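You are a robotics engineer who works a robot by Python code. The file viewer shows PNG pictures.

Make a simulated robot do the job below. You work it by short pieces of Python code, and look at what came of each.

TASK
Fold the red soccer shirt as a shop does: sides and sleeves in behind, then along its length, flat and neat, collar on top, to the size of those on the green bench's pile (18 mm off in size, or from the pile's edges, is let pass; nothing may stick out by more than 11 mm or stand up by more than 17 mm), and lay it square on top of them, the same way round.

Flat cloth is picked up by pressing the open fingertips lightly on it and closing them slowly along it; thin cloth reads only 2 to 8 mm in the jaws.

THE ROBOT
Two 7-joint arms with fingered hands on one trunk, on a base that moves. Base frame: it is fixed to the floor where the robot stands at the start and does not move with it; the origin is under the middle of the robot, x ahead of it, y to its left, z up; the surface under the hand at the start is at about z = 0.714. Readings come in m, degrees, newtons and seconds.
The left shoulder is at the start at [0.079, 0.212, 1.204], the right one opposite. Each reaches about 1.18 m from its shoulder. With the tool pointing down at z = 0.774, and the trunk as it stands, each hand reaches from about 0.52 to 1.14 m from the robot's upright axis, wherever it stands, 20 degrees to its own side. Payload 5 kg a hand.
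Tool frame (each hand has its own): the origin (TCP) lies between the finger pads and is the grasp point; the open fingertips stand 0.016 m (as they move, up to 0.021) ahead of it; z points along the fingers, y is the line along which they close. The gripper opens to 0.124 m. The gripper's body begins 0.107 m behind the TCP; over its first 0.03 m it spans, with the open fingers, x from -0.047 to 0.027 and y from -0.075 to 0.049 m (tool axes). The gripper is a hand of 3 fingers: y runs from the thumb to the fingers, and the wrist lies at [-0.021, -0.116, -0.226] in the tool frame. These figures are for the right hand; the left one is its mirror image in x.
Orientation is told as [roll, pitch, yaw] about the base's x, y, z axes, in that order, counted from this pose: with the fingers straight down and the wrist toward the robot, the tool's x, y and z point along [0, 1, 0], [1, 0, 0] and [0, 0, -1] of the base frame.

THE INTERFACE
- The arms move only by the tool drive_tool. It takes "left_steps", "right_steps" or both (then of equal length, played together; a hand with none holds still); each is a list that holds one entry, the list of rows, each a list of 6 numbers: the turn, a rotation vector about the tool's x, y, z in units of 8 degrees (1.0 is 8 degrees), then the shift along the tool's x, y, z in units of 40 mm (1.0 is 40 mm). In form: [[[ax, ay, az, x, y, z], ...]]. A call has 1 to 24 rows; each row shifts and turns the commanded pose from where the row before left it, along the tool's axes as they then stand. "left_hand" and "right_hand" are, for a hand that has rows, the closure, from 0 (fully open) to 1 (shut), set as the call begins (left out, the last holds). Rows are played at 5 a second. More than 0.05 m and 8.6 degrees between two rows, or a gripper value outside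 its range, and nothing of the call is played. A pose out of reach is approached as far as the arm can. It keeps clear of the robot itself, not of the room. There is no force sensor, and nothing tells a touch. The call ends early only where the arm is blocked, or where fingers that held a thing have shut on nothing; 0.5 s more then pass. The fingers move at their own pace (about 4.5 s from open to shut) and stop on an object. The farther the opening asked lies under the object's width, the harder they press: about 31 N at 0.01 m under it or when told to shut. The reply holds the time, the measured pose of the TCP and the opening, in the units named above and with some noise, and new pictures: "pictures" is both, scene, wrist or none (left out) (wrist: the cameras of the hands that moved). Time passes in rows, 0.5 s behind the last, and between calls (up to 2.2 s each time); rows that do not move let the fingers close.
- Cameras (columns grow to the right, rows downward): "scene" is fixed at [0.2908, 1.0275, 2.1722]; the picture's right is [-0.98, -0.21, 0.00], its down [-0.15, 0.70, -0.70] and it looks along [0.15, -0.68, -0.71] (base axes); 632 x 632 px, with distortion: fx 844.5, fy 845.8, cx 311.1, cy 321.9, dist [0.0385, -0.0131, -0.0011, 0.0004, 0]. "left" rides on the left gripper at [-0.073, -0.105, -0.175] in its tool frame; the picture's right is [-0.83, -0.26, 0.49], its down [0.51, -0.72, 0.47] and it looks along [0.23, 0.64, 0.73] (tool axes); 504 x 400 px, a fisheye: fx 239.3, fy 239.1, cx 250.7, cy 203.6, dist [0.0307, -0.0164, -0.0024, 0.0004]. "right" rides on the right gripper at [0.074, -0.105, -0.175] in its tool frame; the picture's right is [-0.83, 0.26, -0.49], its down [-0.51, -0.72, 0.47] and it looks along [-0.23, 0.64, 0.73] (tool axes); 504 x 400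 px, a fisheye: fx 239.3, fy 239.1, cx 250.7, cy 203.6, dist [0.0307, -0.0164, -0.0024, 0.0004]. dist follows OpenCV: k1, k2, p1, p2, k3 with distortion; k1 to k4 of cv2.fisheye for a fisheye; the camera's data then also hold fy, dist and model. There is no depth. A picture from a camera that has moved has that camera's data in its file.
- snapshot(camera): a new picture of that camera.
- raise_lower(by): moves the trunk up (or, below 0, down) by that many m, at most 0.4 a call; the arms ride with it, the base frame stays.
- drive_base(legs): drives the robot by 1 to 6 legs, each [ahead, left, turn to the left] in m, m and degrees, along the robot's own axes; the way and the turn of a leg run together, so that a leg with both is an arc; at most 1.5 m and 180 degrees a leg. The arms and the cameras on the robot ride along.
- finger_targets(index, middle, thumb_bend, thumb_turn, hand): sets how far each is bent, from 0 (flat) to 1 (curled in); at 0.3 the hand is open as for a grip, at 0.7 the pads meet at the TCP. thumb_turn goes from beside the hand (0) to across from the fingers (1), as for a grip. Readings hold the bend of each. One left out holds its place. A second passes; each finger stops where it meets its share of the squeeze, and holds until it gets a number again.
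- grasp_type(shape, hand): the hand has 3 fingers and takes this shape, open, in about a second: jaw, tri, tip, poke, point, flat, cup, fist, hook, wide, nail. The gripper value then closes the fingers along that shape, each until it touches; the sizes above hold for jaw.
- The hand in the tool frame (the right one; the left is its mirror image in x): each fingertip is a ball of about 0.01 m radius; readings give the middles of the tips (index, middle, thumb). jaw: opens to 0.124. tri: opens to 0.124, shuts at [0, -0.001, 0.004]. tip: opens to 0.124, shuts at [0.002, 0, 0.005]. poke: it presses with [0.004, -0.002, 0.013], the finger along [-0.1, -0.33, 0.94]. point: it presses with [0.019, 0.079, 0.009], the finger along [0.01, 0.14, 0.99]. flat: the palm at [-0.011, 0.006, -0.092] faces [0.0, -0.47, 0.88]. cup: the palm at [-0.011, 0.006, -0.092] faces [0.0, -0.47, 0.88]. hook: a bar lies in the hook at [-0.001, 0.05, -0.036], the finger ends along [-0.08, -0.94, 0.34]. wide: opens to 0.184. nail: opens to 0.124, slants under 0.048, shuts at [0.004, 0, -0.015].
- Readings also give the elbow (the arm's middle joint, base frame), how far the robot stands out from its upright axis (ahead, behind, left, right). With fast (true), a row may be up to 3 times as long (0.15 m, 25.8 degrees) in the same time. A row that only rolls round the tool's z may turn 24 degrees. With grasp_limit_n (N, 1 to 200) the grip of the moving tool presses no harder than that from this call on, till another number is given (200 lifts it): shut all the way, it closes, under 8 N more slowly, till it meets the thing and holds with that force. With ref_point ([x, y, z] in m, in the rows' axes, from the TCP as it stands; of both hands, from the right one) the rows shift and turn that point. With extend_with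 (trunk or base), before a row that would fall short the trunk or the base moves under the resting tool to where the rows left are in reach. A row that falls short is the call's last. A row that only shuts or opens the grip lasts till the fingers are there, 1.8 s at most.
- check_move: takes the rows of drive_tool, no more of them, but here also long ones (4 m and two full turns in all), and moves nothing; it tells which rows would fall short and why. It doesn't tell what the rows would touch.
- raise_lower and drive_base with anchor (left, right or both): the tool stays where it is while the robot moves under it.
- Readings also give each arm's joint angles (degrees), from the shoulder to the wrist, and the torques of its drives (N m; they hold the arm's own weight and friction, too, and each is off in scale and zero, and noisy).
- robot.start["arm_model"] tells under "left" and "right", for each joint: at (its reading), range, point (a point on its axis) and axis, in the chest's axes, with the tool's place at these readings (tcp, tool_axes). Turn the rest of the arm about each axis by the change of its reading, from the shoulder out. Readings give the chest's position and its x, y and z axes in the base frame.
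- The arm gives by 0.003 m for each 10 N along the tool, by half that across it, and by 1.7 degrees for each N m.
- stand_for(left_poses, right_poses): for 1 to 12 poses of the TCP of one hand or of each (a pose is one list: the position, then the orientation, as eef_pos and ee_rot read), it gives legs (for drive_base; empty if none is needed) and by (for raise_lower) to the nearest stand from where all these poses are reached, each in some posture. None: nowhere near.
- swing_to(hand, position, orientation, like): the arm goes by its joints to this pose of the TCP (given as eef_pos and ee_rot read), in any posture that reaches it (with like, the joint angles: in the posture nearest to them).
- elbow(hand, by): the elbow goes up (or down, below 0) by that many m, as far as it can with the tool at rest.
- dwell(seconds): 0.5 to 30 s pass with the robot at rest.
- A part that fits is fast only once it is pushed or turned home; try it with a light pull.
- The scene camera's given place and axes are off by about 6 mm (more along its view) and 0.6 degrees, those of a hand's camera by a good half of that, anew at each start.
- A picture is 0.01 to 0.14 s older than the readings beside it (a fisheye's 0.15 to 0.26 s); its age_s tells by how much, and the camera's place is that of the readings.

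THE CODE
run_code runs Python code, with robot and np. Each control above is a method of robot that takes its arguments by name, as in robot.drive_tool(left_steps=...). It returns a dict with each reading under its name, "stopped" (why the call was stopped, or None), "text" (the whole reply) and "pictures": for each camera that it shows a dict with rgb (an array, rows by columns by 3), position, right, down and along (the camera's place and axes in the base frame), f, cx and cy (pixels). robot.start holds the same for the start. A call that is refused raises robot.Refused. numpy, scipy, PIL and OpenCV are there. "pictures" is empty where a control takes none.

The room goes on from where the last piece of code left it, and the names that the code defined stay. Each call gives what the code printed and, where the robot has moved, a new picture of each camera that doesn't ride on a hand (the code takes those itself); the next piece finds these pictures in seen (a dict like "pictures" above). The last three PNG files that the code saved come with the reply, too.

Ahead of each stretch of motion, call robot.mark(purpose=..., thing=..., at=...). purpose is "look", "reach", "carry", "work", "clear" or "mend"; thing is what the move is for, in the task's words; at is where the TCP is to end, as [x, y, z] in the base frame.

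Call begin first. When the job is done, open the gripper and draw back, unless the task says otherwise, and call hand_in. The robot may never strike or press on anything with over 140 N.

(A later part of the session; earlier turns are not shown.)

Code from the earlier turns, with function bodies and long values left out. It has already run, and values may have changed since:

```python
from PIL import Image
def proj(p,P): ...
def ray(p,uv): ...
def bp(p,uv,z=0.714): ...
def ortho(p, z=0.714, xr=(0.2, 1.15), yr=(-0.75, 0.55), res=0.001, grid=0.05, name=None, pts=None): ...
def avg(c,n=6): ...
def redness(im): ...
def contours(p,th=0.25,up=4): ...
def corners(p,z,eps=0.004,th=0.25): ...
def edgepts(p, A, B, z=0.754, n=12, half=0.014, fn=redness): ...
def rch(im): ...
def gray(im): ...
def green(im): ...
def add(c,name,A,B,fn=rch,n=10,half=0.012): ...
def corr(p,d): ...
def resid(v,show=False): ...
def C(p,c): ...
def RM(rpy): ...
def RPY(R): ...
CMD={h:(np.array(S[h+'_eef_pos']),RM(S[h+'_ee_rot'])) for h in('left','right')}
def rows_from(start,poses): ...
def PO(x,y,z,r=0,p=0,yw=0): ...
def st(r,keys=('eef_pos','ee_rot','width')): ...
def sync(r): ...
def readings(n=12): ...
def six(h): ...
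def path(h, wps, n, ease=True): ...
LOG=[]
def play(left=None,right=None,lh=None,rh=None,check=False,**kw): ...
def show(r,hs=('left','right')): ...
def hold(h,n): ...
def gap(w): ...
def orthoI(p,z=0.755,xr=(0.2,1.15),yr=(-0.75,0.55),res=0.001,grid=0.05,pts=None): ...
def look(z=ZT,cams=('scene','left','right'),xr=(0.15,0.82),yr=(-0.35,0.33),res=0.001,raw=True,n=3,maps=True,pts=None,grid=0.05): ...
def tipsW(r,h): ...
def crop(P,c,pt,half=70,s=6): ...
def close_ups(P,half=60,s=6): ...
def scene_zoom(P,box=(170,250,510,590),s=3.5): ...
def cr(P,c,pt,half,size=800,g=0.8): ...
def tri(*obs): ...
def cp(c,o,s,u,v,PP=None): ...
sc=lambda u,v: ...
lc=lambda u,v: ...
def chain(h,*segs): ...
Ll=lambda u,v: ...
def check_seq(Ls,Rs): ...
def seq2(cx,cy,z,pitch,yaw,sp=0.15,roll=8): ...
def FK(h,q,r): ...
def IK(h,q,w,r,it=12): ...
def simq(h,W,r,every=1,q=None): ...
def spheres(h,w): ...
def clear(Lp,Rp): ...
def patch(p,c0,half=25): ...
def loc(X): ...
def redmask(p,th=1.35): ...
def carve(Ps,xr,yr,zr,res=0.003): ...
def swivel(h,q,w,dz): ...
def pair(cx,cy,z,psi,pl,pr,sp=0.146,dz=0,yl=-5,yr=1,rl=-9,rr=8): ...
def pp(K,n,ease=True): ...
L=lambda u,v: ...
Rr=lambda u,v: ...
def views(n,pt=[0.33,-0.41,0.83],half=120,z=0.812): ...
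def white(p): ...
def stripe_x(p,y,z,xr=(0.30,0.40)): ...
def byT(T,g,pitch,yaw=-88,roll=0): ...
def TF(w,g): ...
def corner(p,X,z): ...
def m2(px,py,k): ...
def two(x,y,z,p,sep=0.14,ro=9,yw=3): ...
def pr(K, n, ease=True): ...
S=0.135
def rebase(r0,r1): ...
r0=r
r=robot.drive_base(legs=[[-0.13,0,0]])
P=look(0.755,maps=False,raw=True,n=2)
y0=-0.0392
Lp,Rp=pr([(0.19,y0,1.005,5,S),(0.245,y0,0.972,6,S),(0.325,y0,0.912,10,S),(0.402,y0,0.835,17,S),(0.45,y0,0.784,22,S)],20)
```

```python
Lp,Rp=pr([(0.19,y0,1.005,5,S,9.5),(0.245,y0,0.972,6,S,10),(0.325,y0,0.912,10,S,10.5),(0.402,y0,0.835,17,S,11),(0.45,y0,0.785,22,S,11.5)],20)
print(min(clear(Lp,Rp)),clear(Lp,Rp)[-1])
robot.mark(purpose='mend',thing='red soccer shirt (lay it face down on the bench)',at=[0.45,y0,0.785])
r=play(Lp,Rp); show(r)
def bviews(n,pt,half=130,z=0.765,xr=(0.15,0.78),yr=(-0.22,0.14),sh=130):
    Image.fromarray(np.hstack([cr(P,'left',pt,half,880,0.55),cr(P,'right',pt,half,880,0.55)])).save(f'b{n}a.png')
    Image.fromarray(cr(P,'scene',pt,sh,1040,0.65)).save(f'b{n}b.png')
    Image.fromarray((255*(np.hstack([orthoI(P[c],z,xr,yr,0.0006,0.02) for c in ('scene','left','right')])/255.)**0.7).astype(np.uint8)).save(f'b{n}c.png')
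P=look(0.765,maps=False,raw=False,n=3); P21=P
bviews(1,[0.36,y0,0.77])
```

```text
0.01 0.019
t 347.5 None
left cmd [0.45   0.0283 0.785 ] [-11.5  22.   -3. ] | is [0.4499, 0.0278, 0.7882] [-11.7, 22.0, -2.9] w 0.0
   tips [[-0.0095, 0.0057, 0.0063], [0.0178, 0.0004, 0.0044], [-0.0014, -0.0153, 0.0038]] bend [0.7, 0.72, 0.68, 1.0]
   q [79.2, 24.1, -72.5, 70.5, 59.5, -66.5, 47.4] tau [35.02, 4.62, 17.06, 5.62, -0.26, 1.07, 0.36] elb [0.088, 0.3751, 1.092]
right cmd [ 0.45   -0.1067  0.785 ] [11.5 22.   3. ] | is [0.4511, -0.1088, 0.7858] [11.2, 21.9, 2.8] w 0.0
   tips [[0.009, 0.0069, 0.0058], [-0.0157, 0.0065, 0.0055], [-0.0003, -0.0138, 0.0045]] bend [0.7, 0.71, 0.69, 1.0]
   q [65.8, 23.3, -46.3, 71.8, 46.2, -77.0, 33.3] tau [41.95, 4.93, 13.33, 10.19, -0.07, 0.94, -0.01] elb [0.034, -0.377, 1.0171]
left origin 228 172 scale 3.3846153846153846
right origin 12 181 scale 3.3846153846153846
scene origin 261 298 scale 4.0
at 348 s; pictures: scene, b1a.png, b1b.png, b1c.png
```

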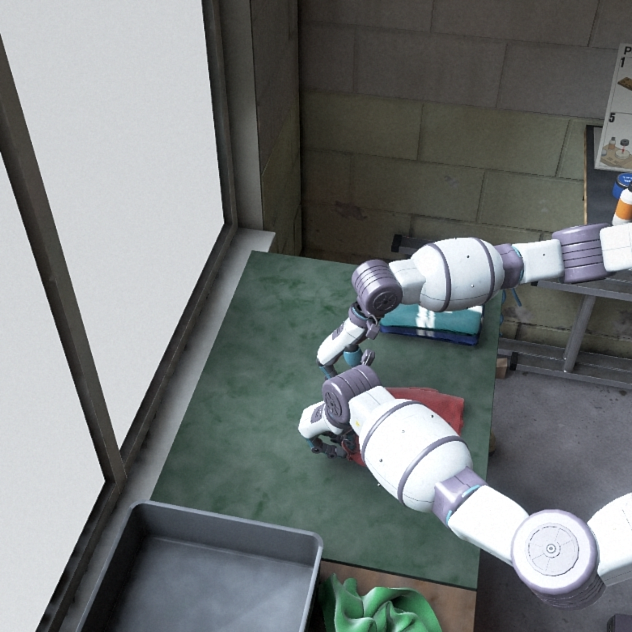

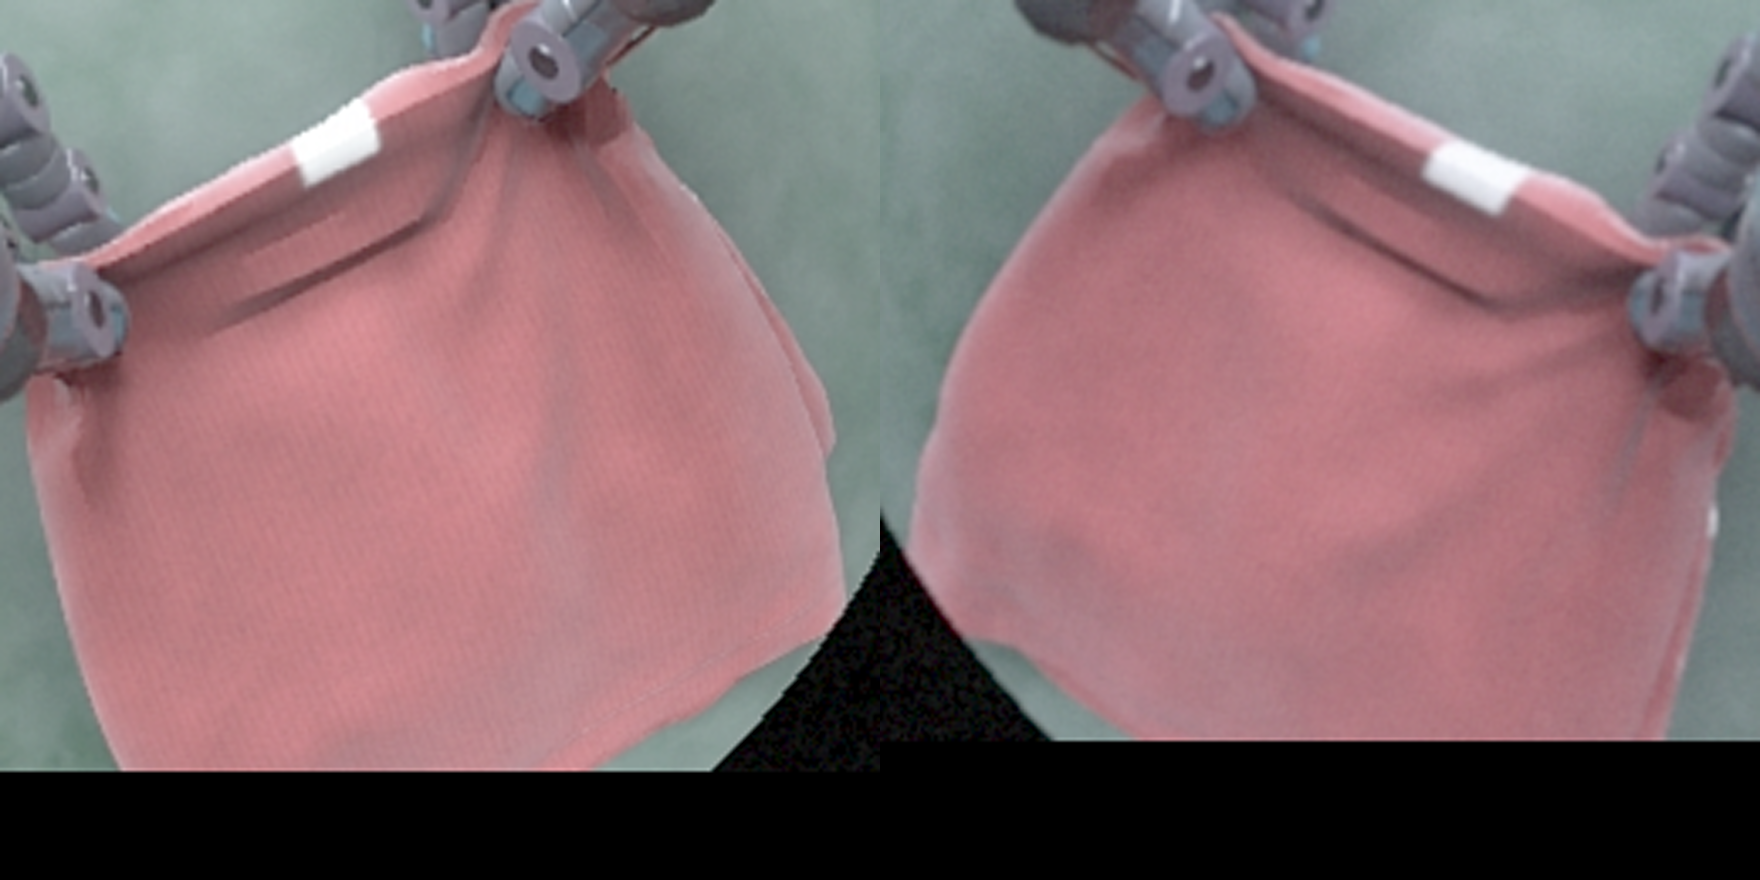

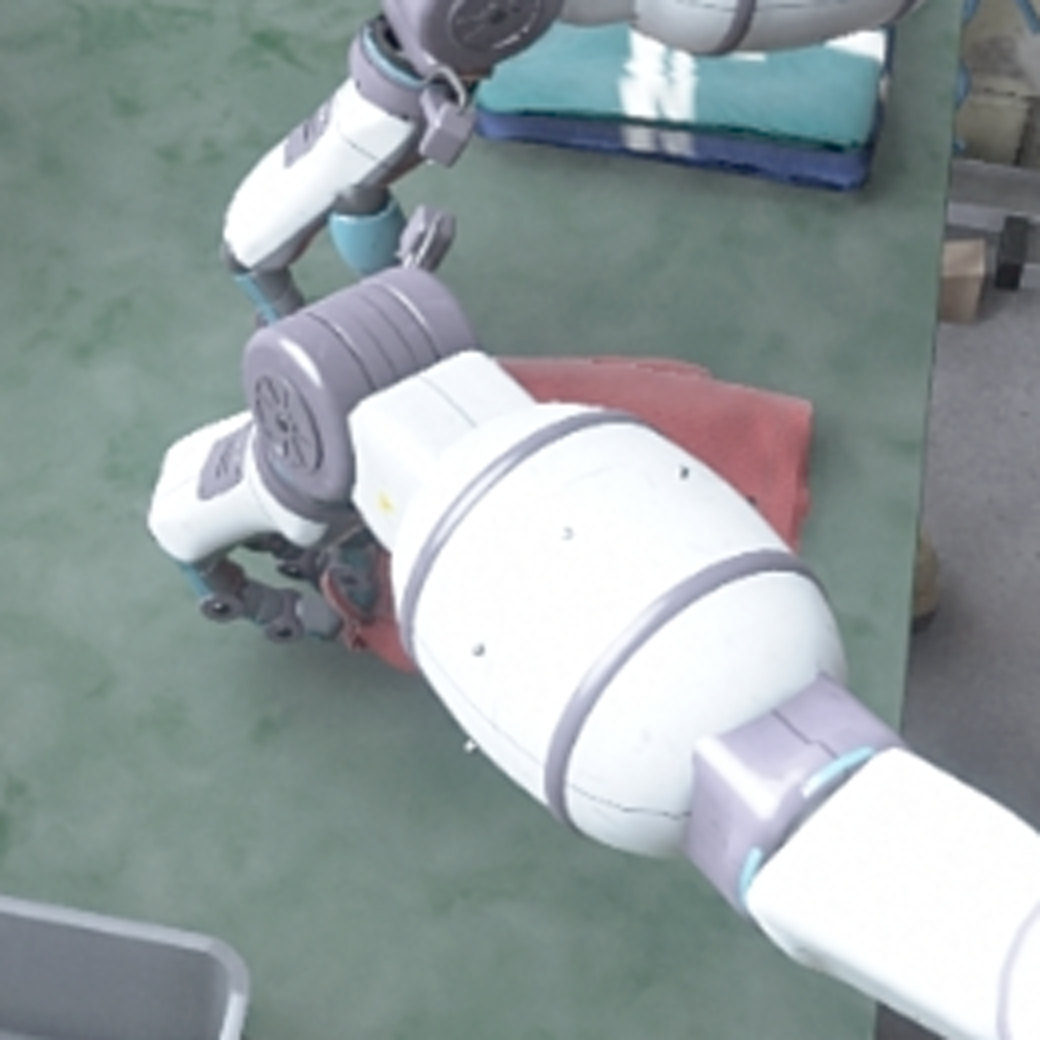

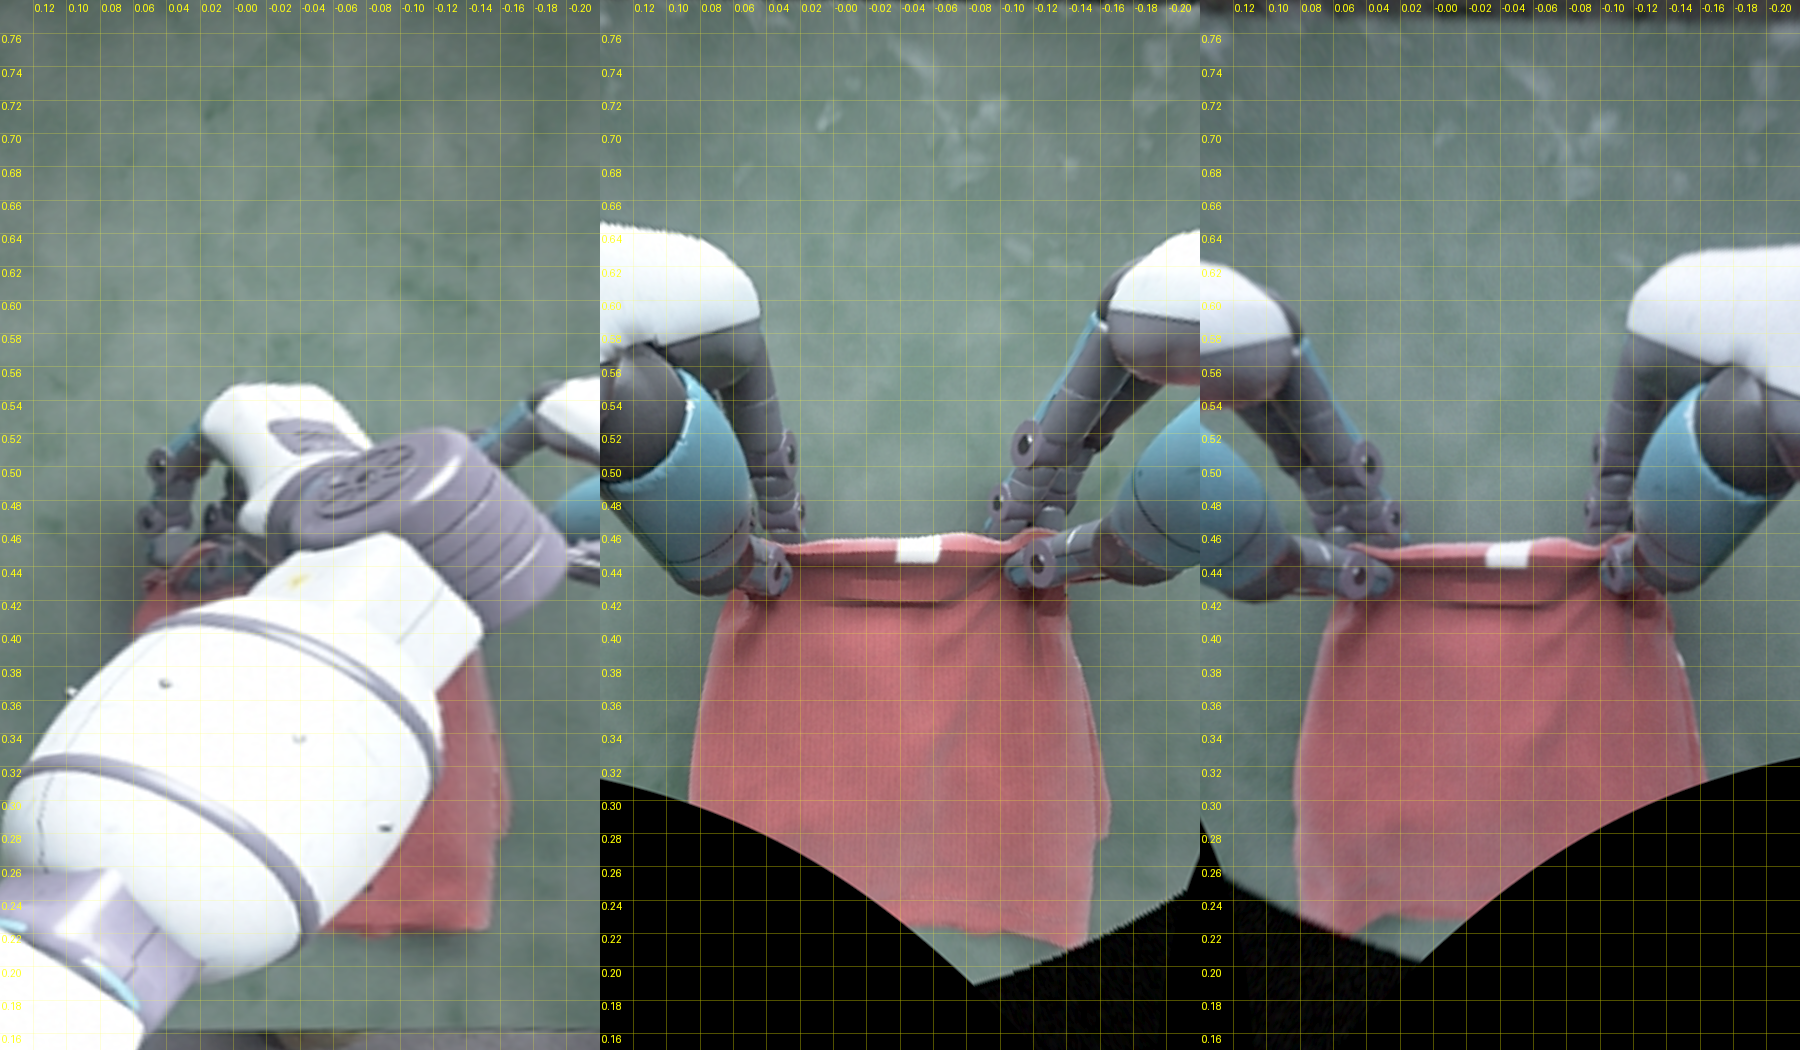

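```python
y1=-0.035
a=pr([(0.452,y0,0.789,22,S,11.5)],4,False)
sv=dict(CMD); CMD['left']=PO(*a[0][-1]); CMD['right']=PO(*a[1][-1])
b=pr([(0.462,y0,0.808,20,S+0.005,11),(0.445,y0,0.85,12,0.15,9),(0.33,y1,0.86,-3,0.175,5),(0.235,y1,0.825,-10,0.18,4)],20)
CMD.update(sv)
Lp=np.vstack([a[0],b[0]]); Rp=np.vstack([a[1],b[1]]); print(min(clear(Lp,Rp)))
robot.mark(purpose='mend',thing='red soccer shirt (hem, to open the length fold)',at=[0.235,y1,0.825])
r=play(Lp,Rp,lh=gap(0.036),rh=gap(0.036)); show(r)
P=look(0.765,maps=False,raw=False,n=3); P22=P
bviews(2,[0.30,y1,0.77])
```

```text
0.019
t 353.0 None
left cmd [0.235 0.055 0.825] [ -4. -10.  -3.] | is [0.2353, 0.0534, 0.8272] [-4.0, -10.4, -2.8] w 0.0381
   tips [[-0.0075, 0.0283, 0.0051], [0.0154, 0.0267, 0.0053], [-0.0001, -0.0297, 0.0029]] bend [0.58, 0.58, 0.57, 1.0]
   q [65.0, 44.6, -80.3, 124.0, 5.6, -74.6, 82.7] tau [20.83, 10.93, 15.18, 8.1, -1.21, 0.49, 0.46] elb [-0.0411, 0.5219, 1.059]
right cmd [ 0.235 -0.125  0.825] [  4. -10.   3.] | is [0.236, -0.1259, 0.8258] [4.1, -9.9, 2.9] w 0.0362
   tips [[0.0092, 0.0281, 0.0049], [-0.0158, 0.0284, 0.0038], [0.0008, -0.0289, 0.004]] bend [0.58, 0.58, 0.58, 1.0]
   q [38.7, 45.0, -48.1, 125.3, 7.1, -69.4, 60.1] tau [21.58, 13.15, 13.08, 11.75, -1.11, 0.96, 0.07] elb [-0.169, -0.5311, 0.9819]
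left origin 193 67 scale 3.3846153846153846
right origin 48 72 scale 3.3846153846153846
scene origin 290 304 scale 4.0
at 353 s; pictures: scene, b2a.png, b2b.png, b2c.png
```

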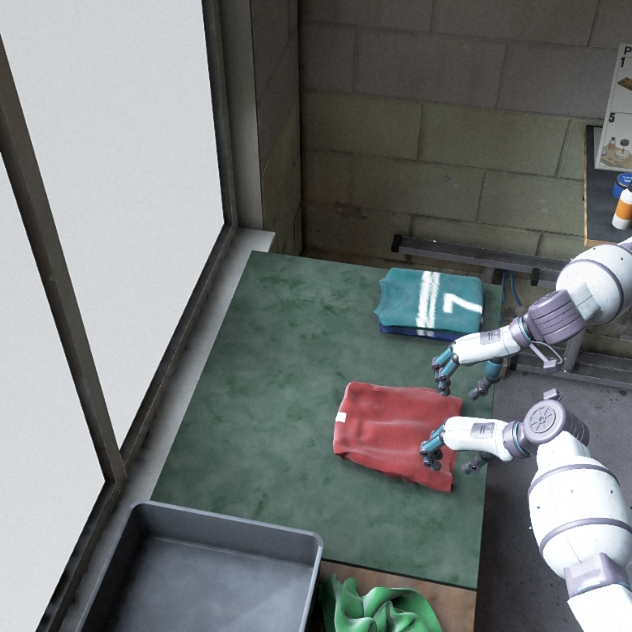

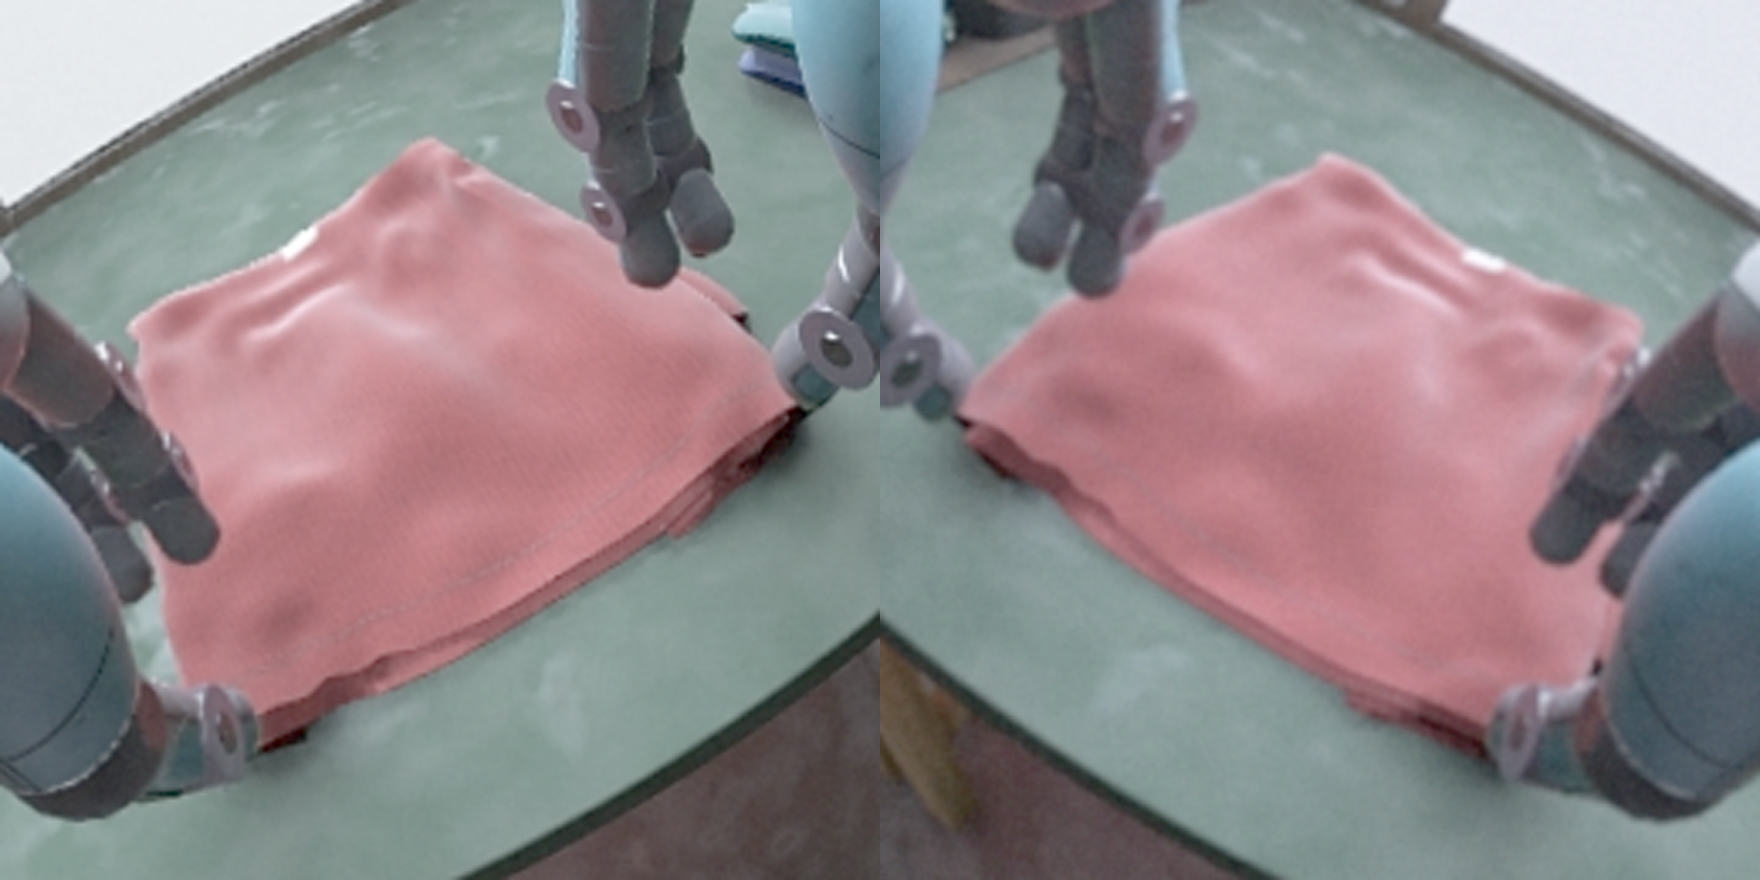

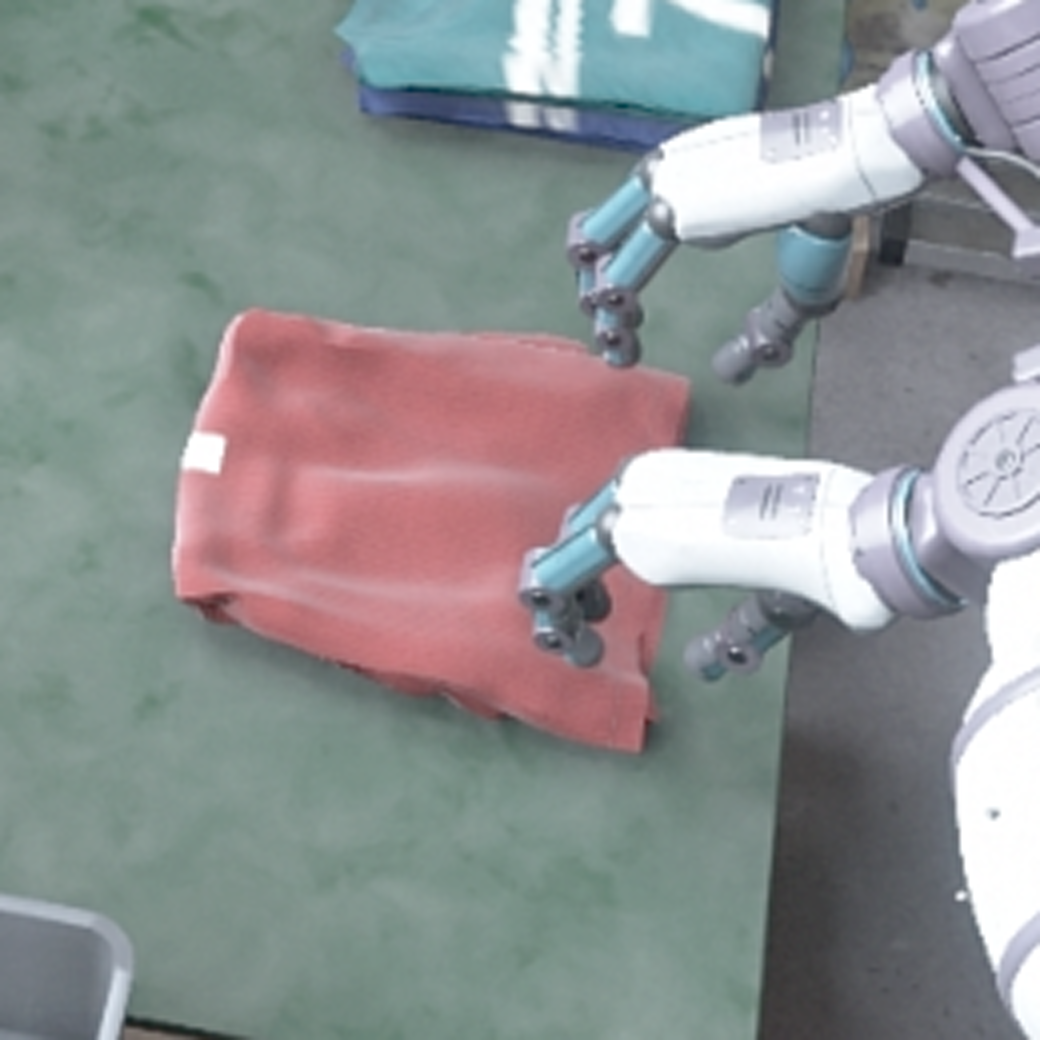

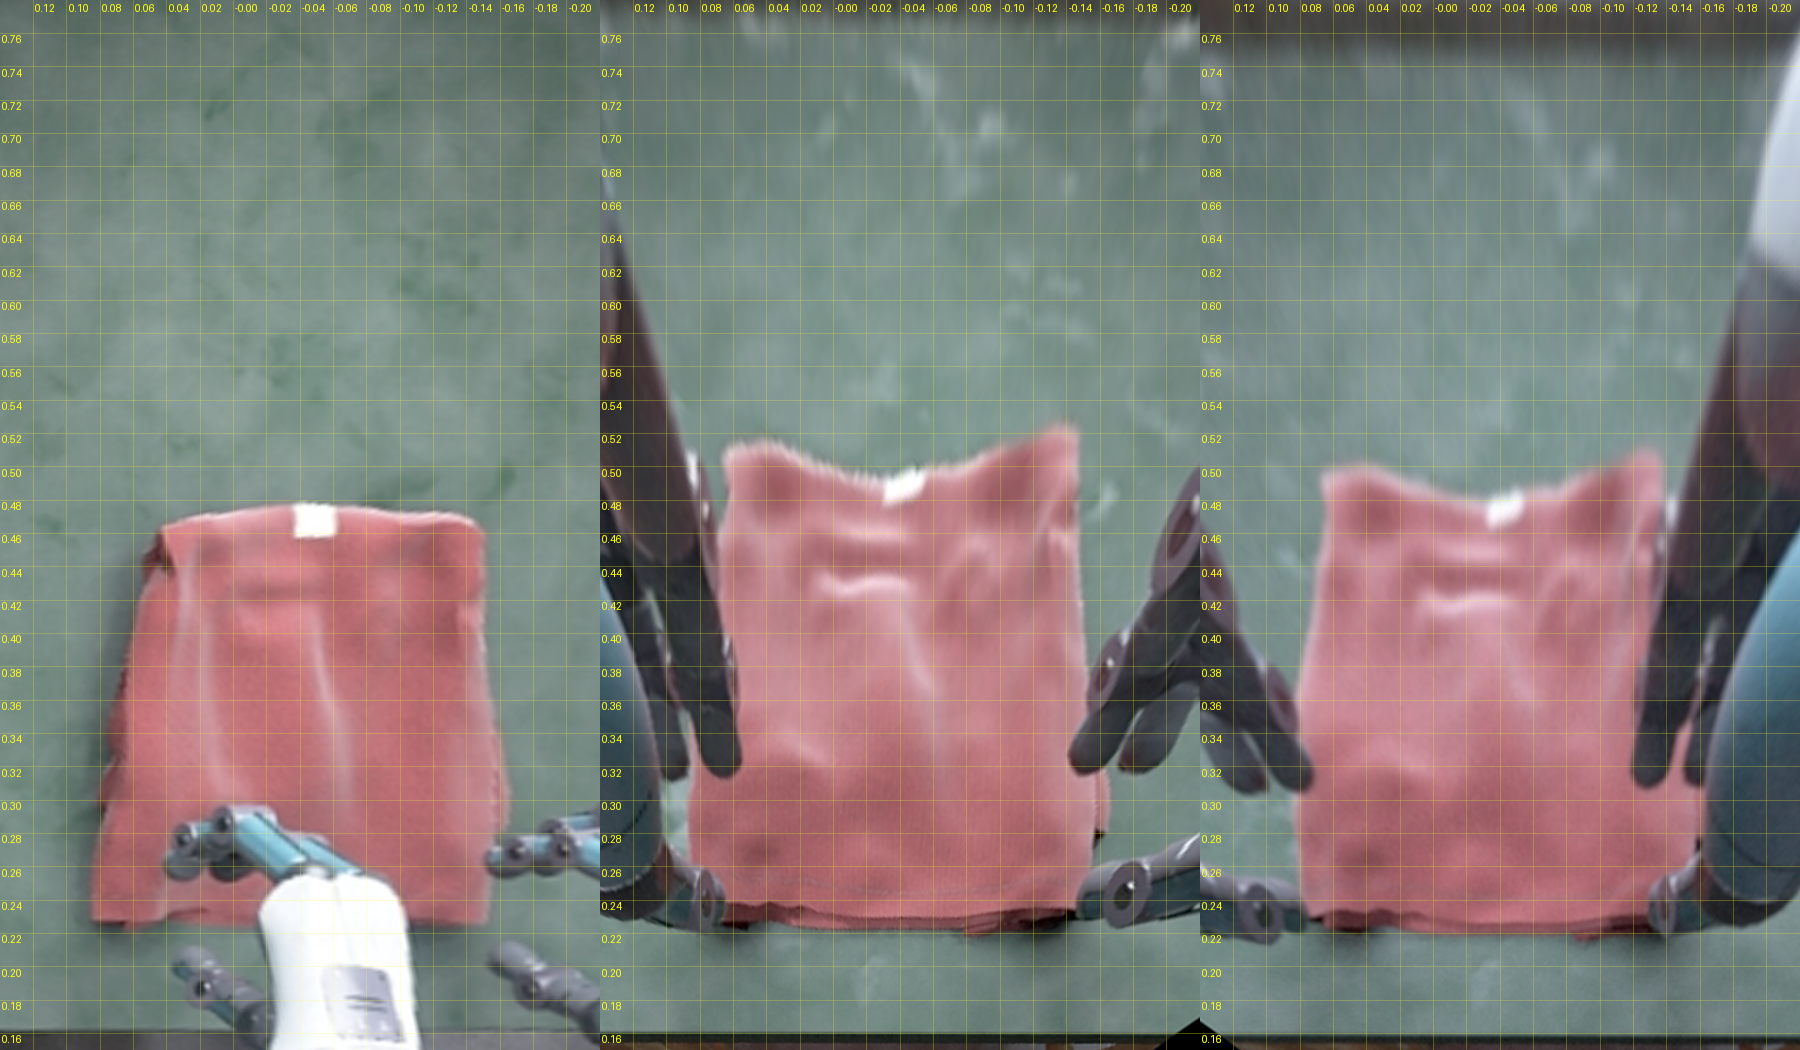

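```python
for k,e in enumerate(LOG):
    if 'left_eef_pos' not in e: continue
    s=''
    for h in ('left','right'):
        t=tipsW(e,h)
        if t[:,2].min()<0.776:
            s+=f" | {h[0]} {np.round(e[h+'_eef_pos'],3)} {np.round(e[h+'_ee_rot'],0)} w{e[h+'_width']:.3f} tz{t[:,2].round(4)} ty{e[h+'_fingertips'][2][1]:.4f} J6 {e[h+'_joint torques'][5]}"
    if s: print(e['clock'],s)
```

```text
9.1  | l [0.712 0.116 0.776] [ 0.  0. -0.] w0.040 tz[0.7721 0.7709 0.7736] ty-0.0315 J6 1.21 | r [ 0.621 -0.223  0.776] [ 0.  0. -0.] w0.040 tz[0.7714 0.7709 0.7726] ty-0.0314 J6 1.4
9.8  | l [0.712 0.116 0.775] [-0.  0. -0.] w0.041 tz[0.7711 0.7699 0.7724] ty-0.0315 J6 0.44 | r [ 0.621 -0.224  0.772] [ 0.  0. -0.] w0.040 tz[0.7681 0.7676 0.7693] ty-0.0314 J6 1.21
10.7  | l [0.711 0.115 0.776] [ 2. -2.  0.] w0.040 tz[0.7711 0.772  0.7712] ty-0.0306 J6 0.36 | r [ 0.62  -0.224  0.772] [-1. -1. -0.] w0.040 tz[0.7678 0.7677 0.7674] ty-0.0314 J6 1.08
13.0  | l [0.696 0.116 0.775] [ 1. -2. -0.] w0.000 tz[0.7699 0.7712 0.7707] ty-0.0073 J6 0.75 | r [ 0.606 -0.223  0.771] [-1. -2. -0.] w0.000 tz[0.7659 0.7666 0.7668] ty-0.0097 J6 0.95
30.3  | r [ 0.528 -0.224  0.794] [  0. -33.  -0.] w0.038 tz[0.8059 0.8048 0.7751] ty-0.0294 J6 1.62
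38.3  | r [ 0.334 -0.224  0.779] [ 0. -1. -0.] w0.034 tz[0.7752 0.7748 0.7754] ty-0.0270 J6 1.31
39.4  | l [0.24  0.13  0.776] [ 0. -2. -0.] w0.036 tz[0.7717 0.7723 0.7723] ty-0.0268 J6 0.51 | r [ 0.335 -0.224  0.773] [ 0. -1. -0.] w0.035 tz[0.7692 0.7688 0.7694] ty-0.0270 J6 0.8
41.5  | l [0.261 0.13  0.776] [-0. -2. -0.] w0.000 tz[0.7705 0.7723 0.7701] ty-0.0100 J6 0.25 | r [ 0.356 -0.223  0.773] [-0. -2.  0.] w0.000 tz[0.7688 0.7685 0.769 ] ty-0.0081 J6 0.71
48.0  | r [ 0.35  -0.207  0.772] [ 0. -1. -0.] w0.048 tz[0.7679 0.7688 0.7677] ty-0.0354 J6 0.98
50.9  | r [ 0.372 -0.207  0.773] [-0. -2. -0.] w0.000 tz[0.7687 0.768  0.7677] ty-0.0161 J6 0.88
103.0  | r [ 0.344 -0.217  0.78 ] [ 0. -5.  8.] w0.000 tz[0.7764 0.7745 0.7743] ty-0.0161 J6 0.52
107.2  | r [ 0.344 -0.219  0.78 ] [ 0. -5.  8.] w0.000 tz[0.7764 0.7746 0.7742] ty-0.0161 J6 1.32
108.2  | r [ 0.342 -0.22   0.774] [-0. -2.  6.] w0.000 tz[0.7701 0.7682 0.7688] ty-0.0161 J6 0.89
110.4  | r [ 0.315 -0.223  0.773] [-0. -2.  4.] w0.033 tz[0.7699 0.7692 0.7696] ty-0.0231 J6 0.91
115.0  | r [ 0.415 -0.215  0.776] [ 0. -2.  0.] w0.037 tz[0.7714 0.7715 0.7709] ty-0.0285 J6 1.24
119.0  | r [ 0.414 -0.215  0.776] [ 0. -2.  0.] w0.000 tz[0.771  0.7714 0.7722] ty-0.0126 J6 1.0
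135.8  | l [0.441 0.062 0.78 ] [  0.  -1. -10.] w0.044 tz[0.7754 0.7745 0.775 ] ty-0.0346 J6 1.28
140.0  | l [0.44  0.062 0.78 ] [  0.  -1. -10.] w0.000 tz[0.7738 0.7761 0.7745] ty-0.0126 J6 1.23
156.5  | r [ 0.373 -0.195  0.773] [ 0. -2. -0.] w0.045 tz[0.7687 0.77   0.7688] ty-0.0328 J6 0.88
160.6  | r [ 0.368 -0.195  0.772] [ 0. -2. -0.] w0.000 tz[0.767  0.7687 0.7685] ty-0.0111 J6 0.22
163.5  | r [ 0.324 -0.239  0.78 ] [-0.  0. -0.] w0.000 tz[0.7759 0.7765 0.7772] ty-0.0051 J6 1.02
167.8  | r [ 0.322 -0.196  0.774] [ 0. -4.  5.] w0.027 tz[0.7708 0.7702 0.7686] ty-0.0249 J6 0.87
169.8  | r [ 0.329 -0.196  0.774] [ 0. -4.  5.] w0.000 tz[0.7693 0.7689 0.7675] ty-0.0108 J6 0.69
174.3  | r [ 0.296 -0.218  0.781] [-0. -6.  3.] w0.000 tz[0.7767 0.776  0.7755] ty-0.0102 J6 1.11
182.8  | l [0.421 0.1   0.781] [ 0.  0. 15.] w0.000 tz[0.7749 0.7772 0.7767] ty-0.0113 J6 0.97
187.3  | l [0.449 0.106 0.781] [ 0.  0. 12.] w0.060 tz[0.7755 0.7754 0.7782] ty-0.0408 J6 1.29
194.4  | r [ 0.601 -0.226  0.774] [ 0. -1.  3.] w0.035 tz[0.7697 0.769  0.7698] ty-0.0293 J6 1.25
196.8  | r [ 0.601 -0.226  0.775] [ 0. -1.  3.] w0.000 tz[0.7697 0.7711 0.7707] ty-0.0036 J6 1.26
201.4  | r [ 0.594 -0.207  0.771] [0. 1. 6.] w0.038 tz[0.7657 0.765  0.7691] ty-0.0304 J6 1.31
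203.5  | r [ 0.594 -0.207  0.772] [0. 1. 6.] w0.000 tz[0.7658 0.768  0.7676] ty-0.0110 J6 0.96
205.4  | l [0.526 0.11  0.779] [ -0.  -4. -64.] w0.045 tz[0.7763 0.7776 0.773 ] ty-0.0335 J6 1.17 | r [ 0.594 -0.207  0.772] [0. 1. 6.] w0.000 tz[0.7646 0.7683 0.7685] ty-0.0094 J6 0.9
208.0  | l [0.526 0.109 0.778] [  0.  -4. -64.] w0.000 tz[0.773  0.7746 0.7725] ty-0.0091 J6 0.62 | r [ 0.594 -0.207  0.772] [0. 1. 6.] w0.000 tz[0.7646 0.7683 0.7685] ty-0.0094 J6 1.01
224.5  | l [ 0.555 -0.228  0.776] [  0.   3. -72.] w0.046 tz[0.7695 0.7701 0.7753] ty-0.0329 J6 0.64 | r [ 0.395 -0.243  0.776] [-0. -6. 72.] w0.047 tz[0.774  0.7732 0.7692] ty-0.0329 J6 0.58
227.0  | l [ 0.55  -0.22   0.777] [  0.   2. -72.] w0.000 tz[0.7717 0.7736 0.7738] ty-0.0126 J6 0.97 | r [ 0.4   -0.235  0.776] [ 0. -5. 72.] w0.000 tz[0.7709 0.7708 0.7704] ty-0.0129 J6 0.55
255.6  | l [0.514 0.011 0.787] [ -9.  20. -89.] w0.041 tz[0.7731 0.7722 0.7953] ty-0.0326 J6 0.22 | r [ 0.37  -0.011  0.785] [  8.  28. -84.] w0.030 tz[0.7706 0.7679 0.7939] ty-0.0254 J6 0.18
257.9  | r [ 0.371 -0.01   0.782] [  8.  24. -84.] w0.000 tz[0.7748 0.775  0.7826] ty-0.0123 J6 -0.07
347.5  | r [ 0.451 -0.109  0.786] [11. 22.  3.] w0.000 tz[0.7796 0.7755 0.7868] ty-0.0138 J6 0.94
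at 353 s; pictures: none, as the robot has not moved
```

```python
HL=[0.24,0.058,0.7738,-2,-4,-3]; HR=[0.239,-0.123,0.7722,2,-4,3]
Lp=path('left',[HL],6); Rp=path('right',[HR],6); print(min(clear(Lp,Rp)))
r=play(Lp,Rp); show(r); print(tipsW(r,'left').round(4),tipsW(r,'right').round(4))
P=look(0.765,maps=False,raw=False,n=2)
Image.fromarray(np.hstack([cr(P,'left',[0.24,y1,0.77],130,900,0.55),cr(P,'right',[0.24,y1,0.77],130,900,0.55)])).save('w8.png')
```

```text
0.014
t 354.7 None
left cmd [0.24   0.058  0.7738] [-2. -4. -3.] | is [0.24, 0.0562, 0.7764] [-2.0, -4.1, -3.0] w 0.0381
   tips [[-0.0075, 0.0283, 0.0051], [0.0154, 0.0267, 0.0053], [-0.0001, -0.0297, 0.0029]] bend [0.58, 0.58, 0.57, 1.0]
   q [65.3, 42.4, -81.7, 117.7, 10.9, -72.9, 80.2] tau [20.54, 10.12, 14.97, 7.62, -0.84, 0.49, 0.4] elb [-0.0329, 0.508, 1.051]
right cmd [ 0.239  -0.123   0.7722] [ 2. -4.  3.] | is [0.2406, -0.1249, 0.7741] [1.9, -4.4, 2.8] w 0.0362
   tips [[0.0092, 0.0281, 0.0049], [-0.0158, 0.0284, 0.0038], [0.0008, -0.0289, 0.004]] bend [0.58, 0.58, 0.58, 1.0]
   q [40.1, 42.3, -50.6, 119.1, 9.2, -70.3, 58.1] tau [19.44, 12.66, 11.67, 11.46, -0.69, 0.74, 0.12] elb [-0.157, -0.513, 0.9701]
[[0.2681 0.047  0.7736]
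 [0.2678 0.07   0.7725]
 [0.2106 0.0575 0.7714]] [[ 0.2685 -0.1142  0.7717]
 [ 0.27   -0.1391  0.772 ]
 [ 0.2121 -0.1254  0.7679]]
left origin 211 69 scale 3.4615384615384617
right origin 32 76 scale 3.4615384615384617
at 355 s; pictures: scene, w8.png
```

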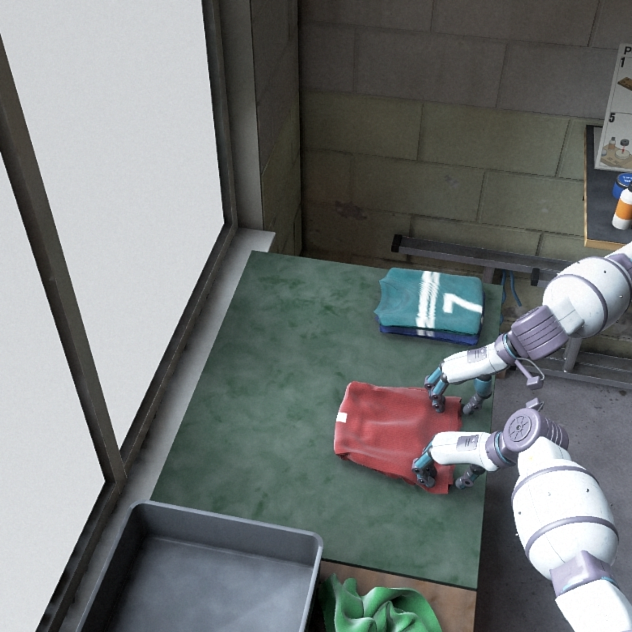

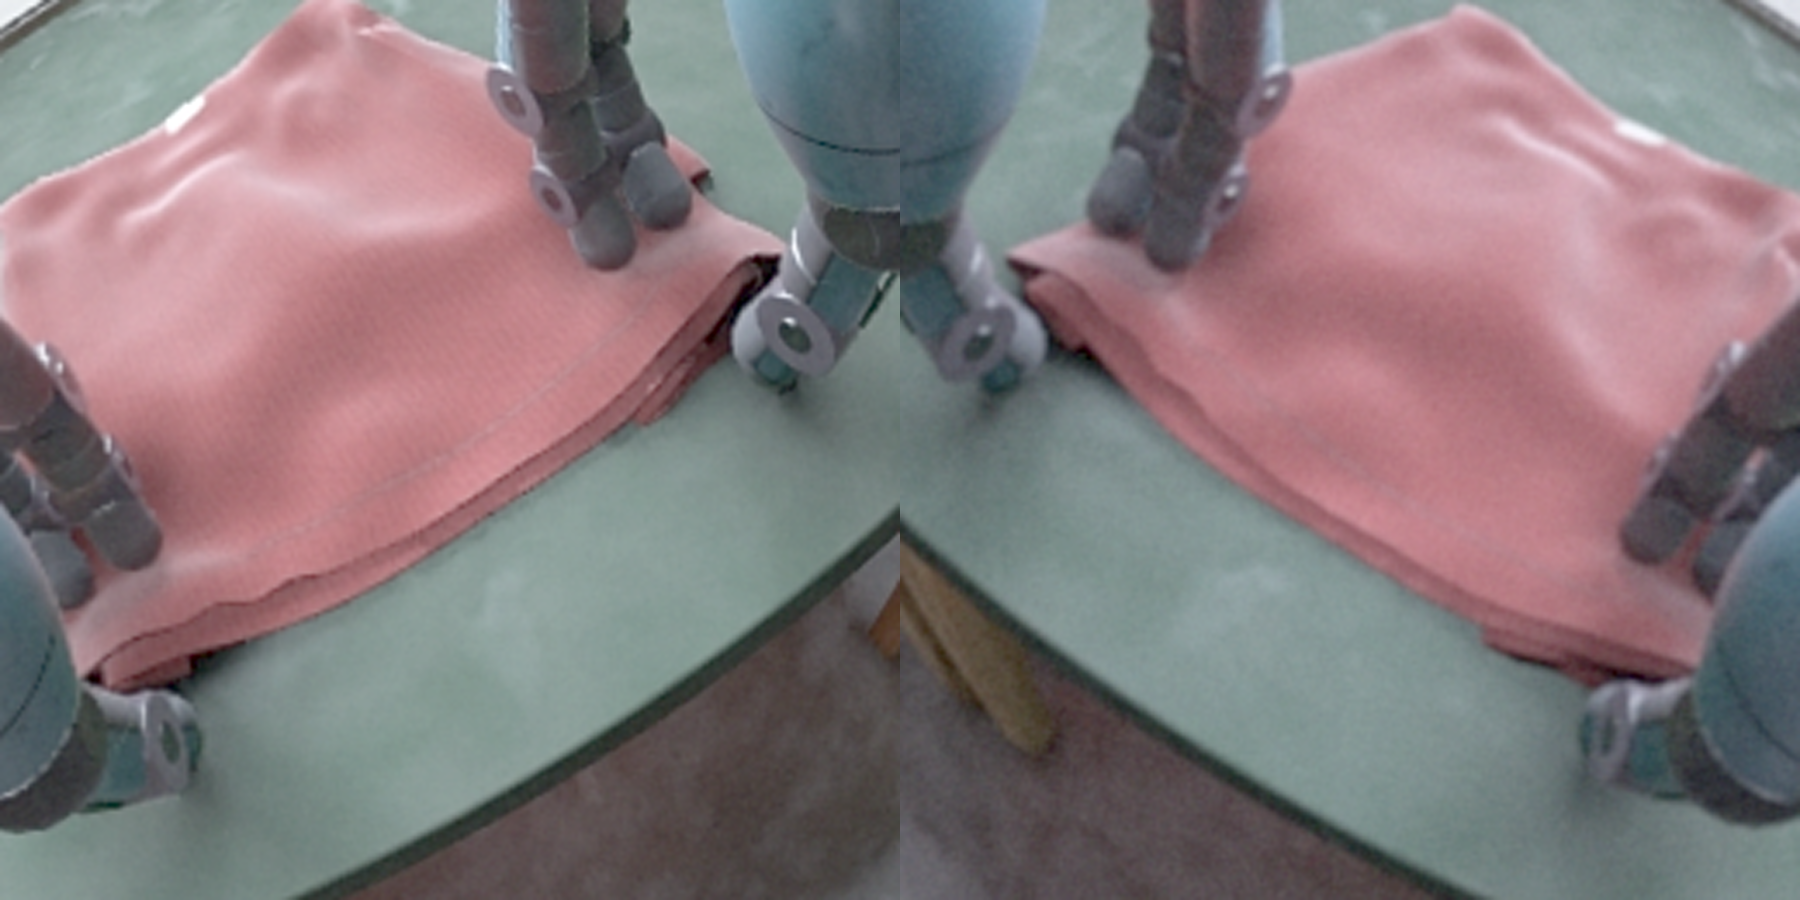

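```python
HL2=np.array(HL)+[0.002,0,-0.0018,0,-1,0]; HR2=np.array(HR)+[0.002,0,-0.0005,0,-1,0]
Lp=chain('left',([HL2],4,False),([HL2],5,False),([HL2+[0.008,0,0.045,-1,0,0]],5))
Rp=chain('right',([HR2],4,False),([HR2],5,False),([HR2+[0.008,0,0.045,1,0,0]],5))
r=play(Lp,Rp,lh=1.0,rh=1.0); show(r)
P=look(0.765,maps=False,raw=False,n=2)
Image.fromarray(np.hstack([cr(P,'left',[0.26,y1,0.79],130,900,0.5),cr(P,'right',[0.26,y1,0.79],130,900,0.5)])).save('w9.png')
Image.fromarray(cr(P,'scene',[0.32,y1,0.78],100,1000,0.65)).save('w10.png')
```

```text
t 358.0 None
left cmd [0.25  0.058 0.817] [-3. -5. -3.] | is [0.2505, 0.0561, 0.8191] [-3.0, -5.2, -2.9] w 0.0
   tips [[-0.0092, 0.0056, 0.0058], [0.0157, 0.001, 0.0031], [0.0, -0.0121, 0.0045]] bend [0.69, 0.72, 0.7, 1.0]
   q [67.5, 43.4, -79.8, 120.5, 13.6, -74.4, 79.4] tau [23.49, 8.89, 15.69, 7.04, -1.04, 0.53, 0.37] elb [-0.0259, 0.5139, 1.0659]
right cmd [ 0.249  -0.123   0.8167] [ 3. -5.  3.] | is [0.2509, -0.1243, 0.8169] [2.6, -4.9, 2.7] w 0.0
   tips [[0.0114, 0.0069, 0.0052], [-0.0155, 0.0049, 0.0047], [0.0001, -0.0093, 0.0032]] bend [0.7, 0.71, 0.7, 1.0]
   q [42.2, 42.6, -48.6, 121.7, 12.5, -73.4, 56.9] tau [23.61, 12.42, 13.22, 12.16, -1.0, 0.97, 0.09] elb [-0.1439, -0.516, 0.979]
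left origin 211 77 scale 3.4615384615384617
right origin 34 84 scale 3.4615384615384617
scene origin 311 330 scale 5.0
at 358 s; pictures: scene, w9.png, w10.png
```

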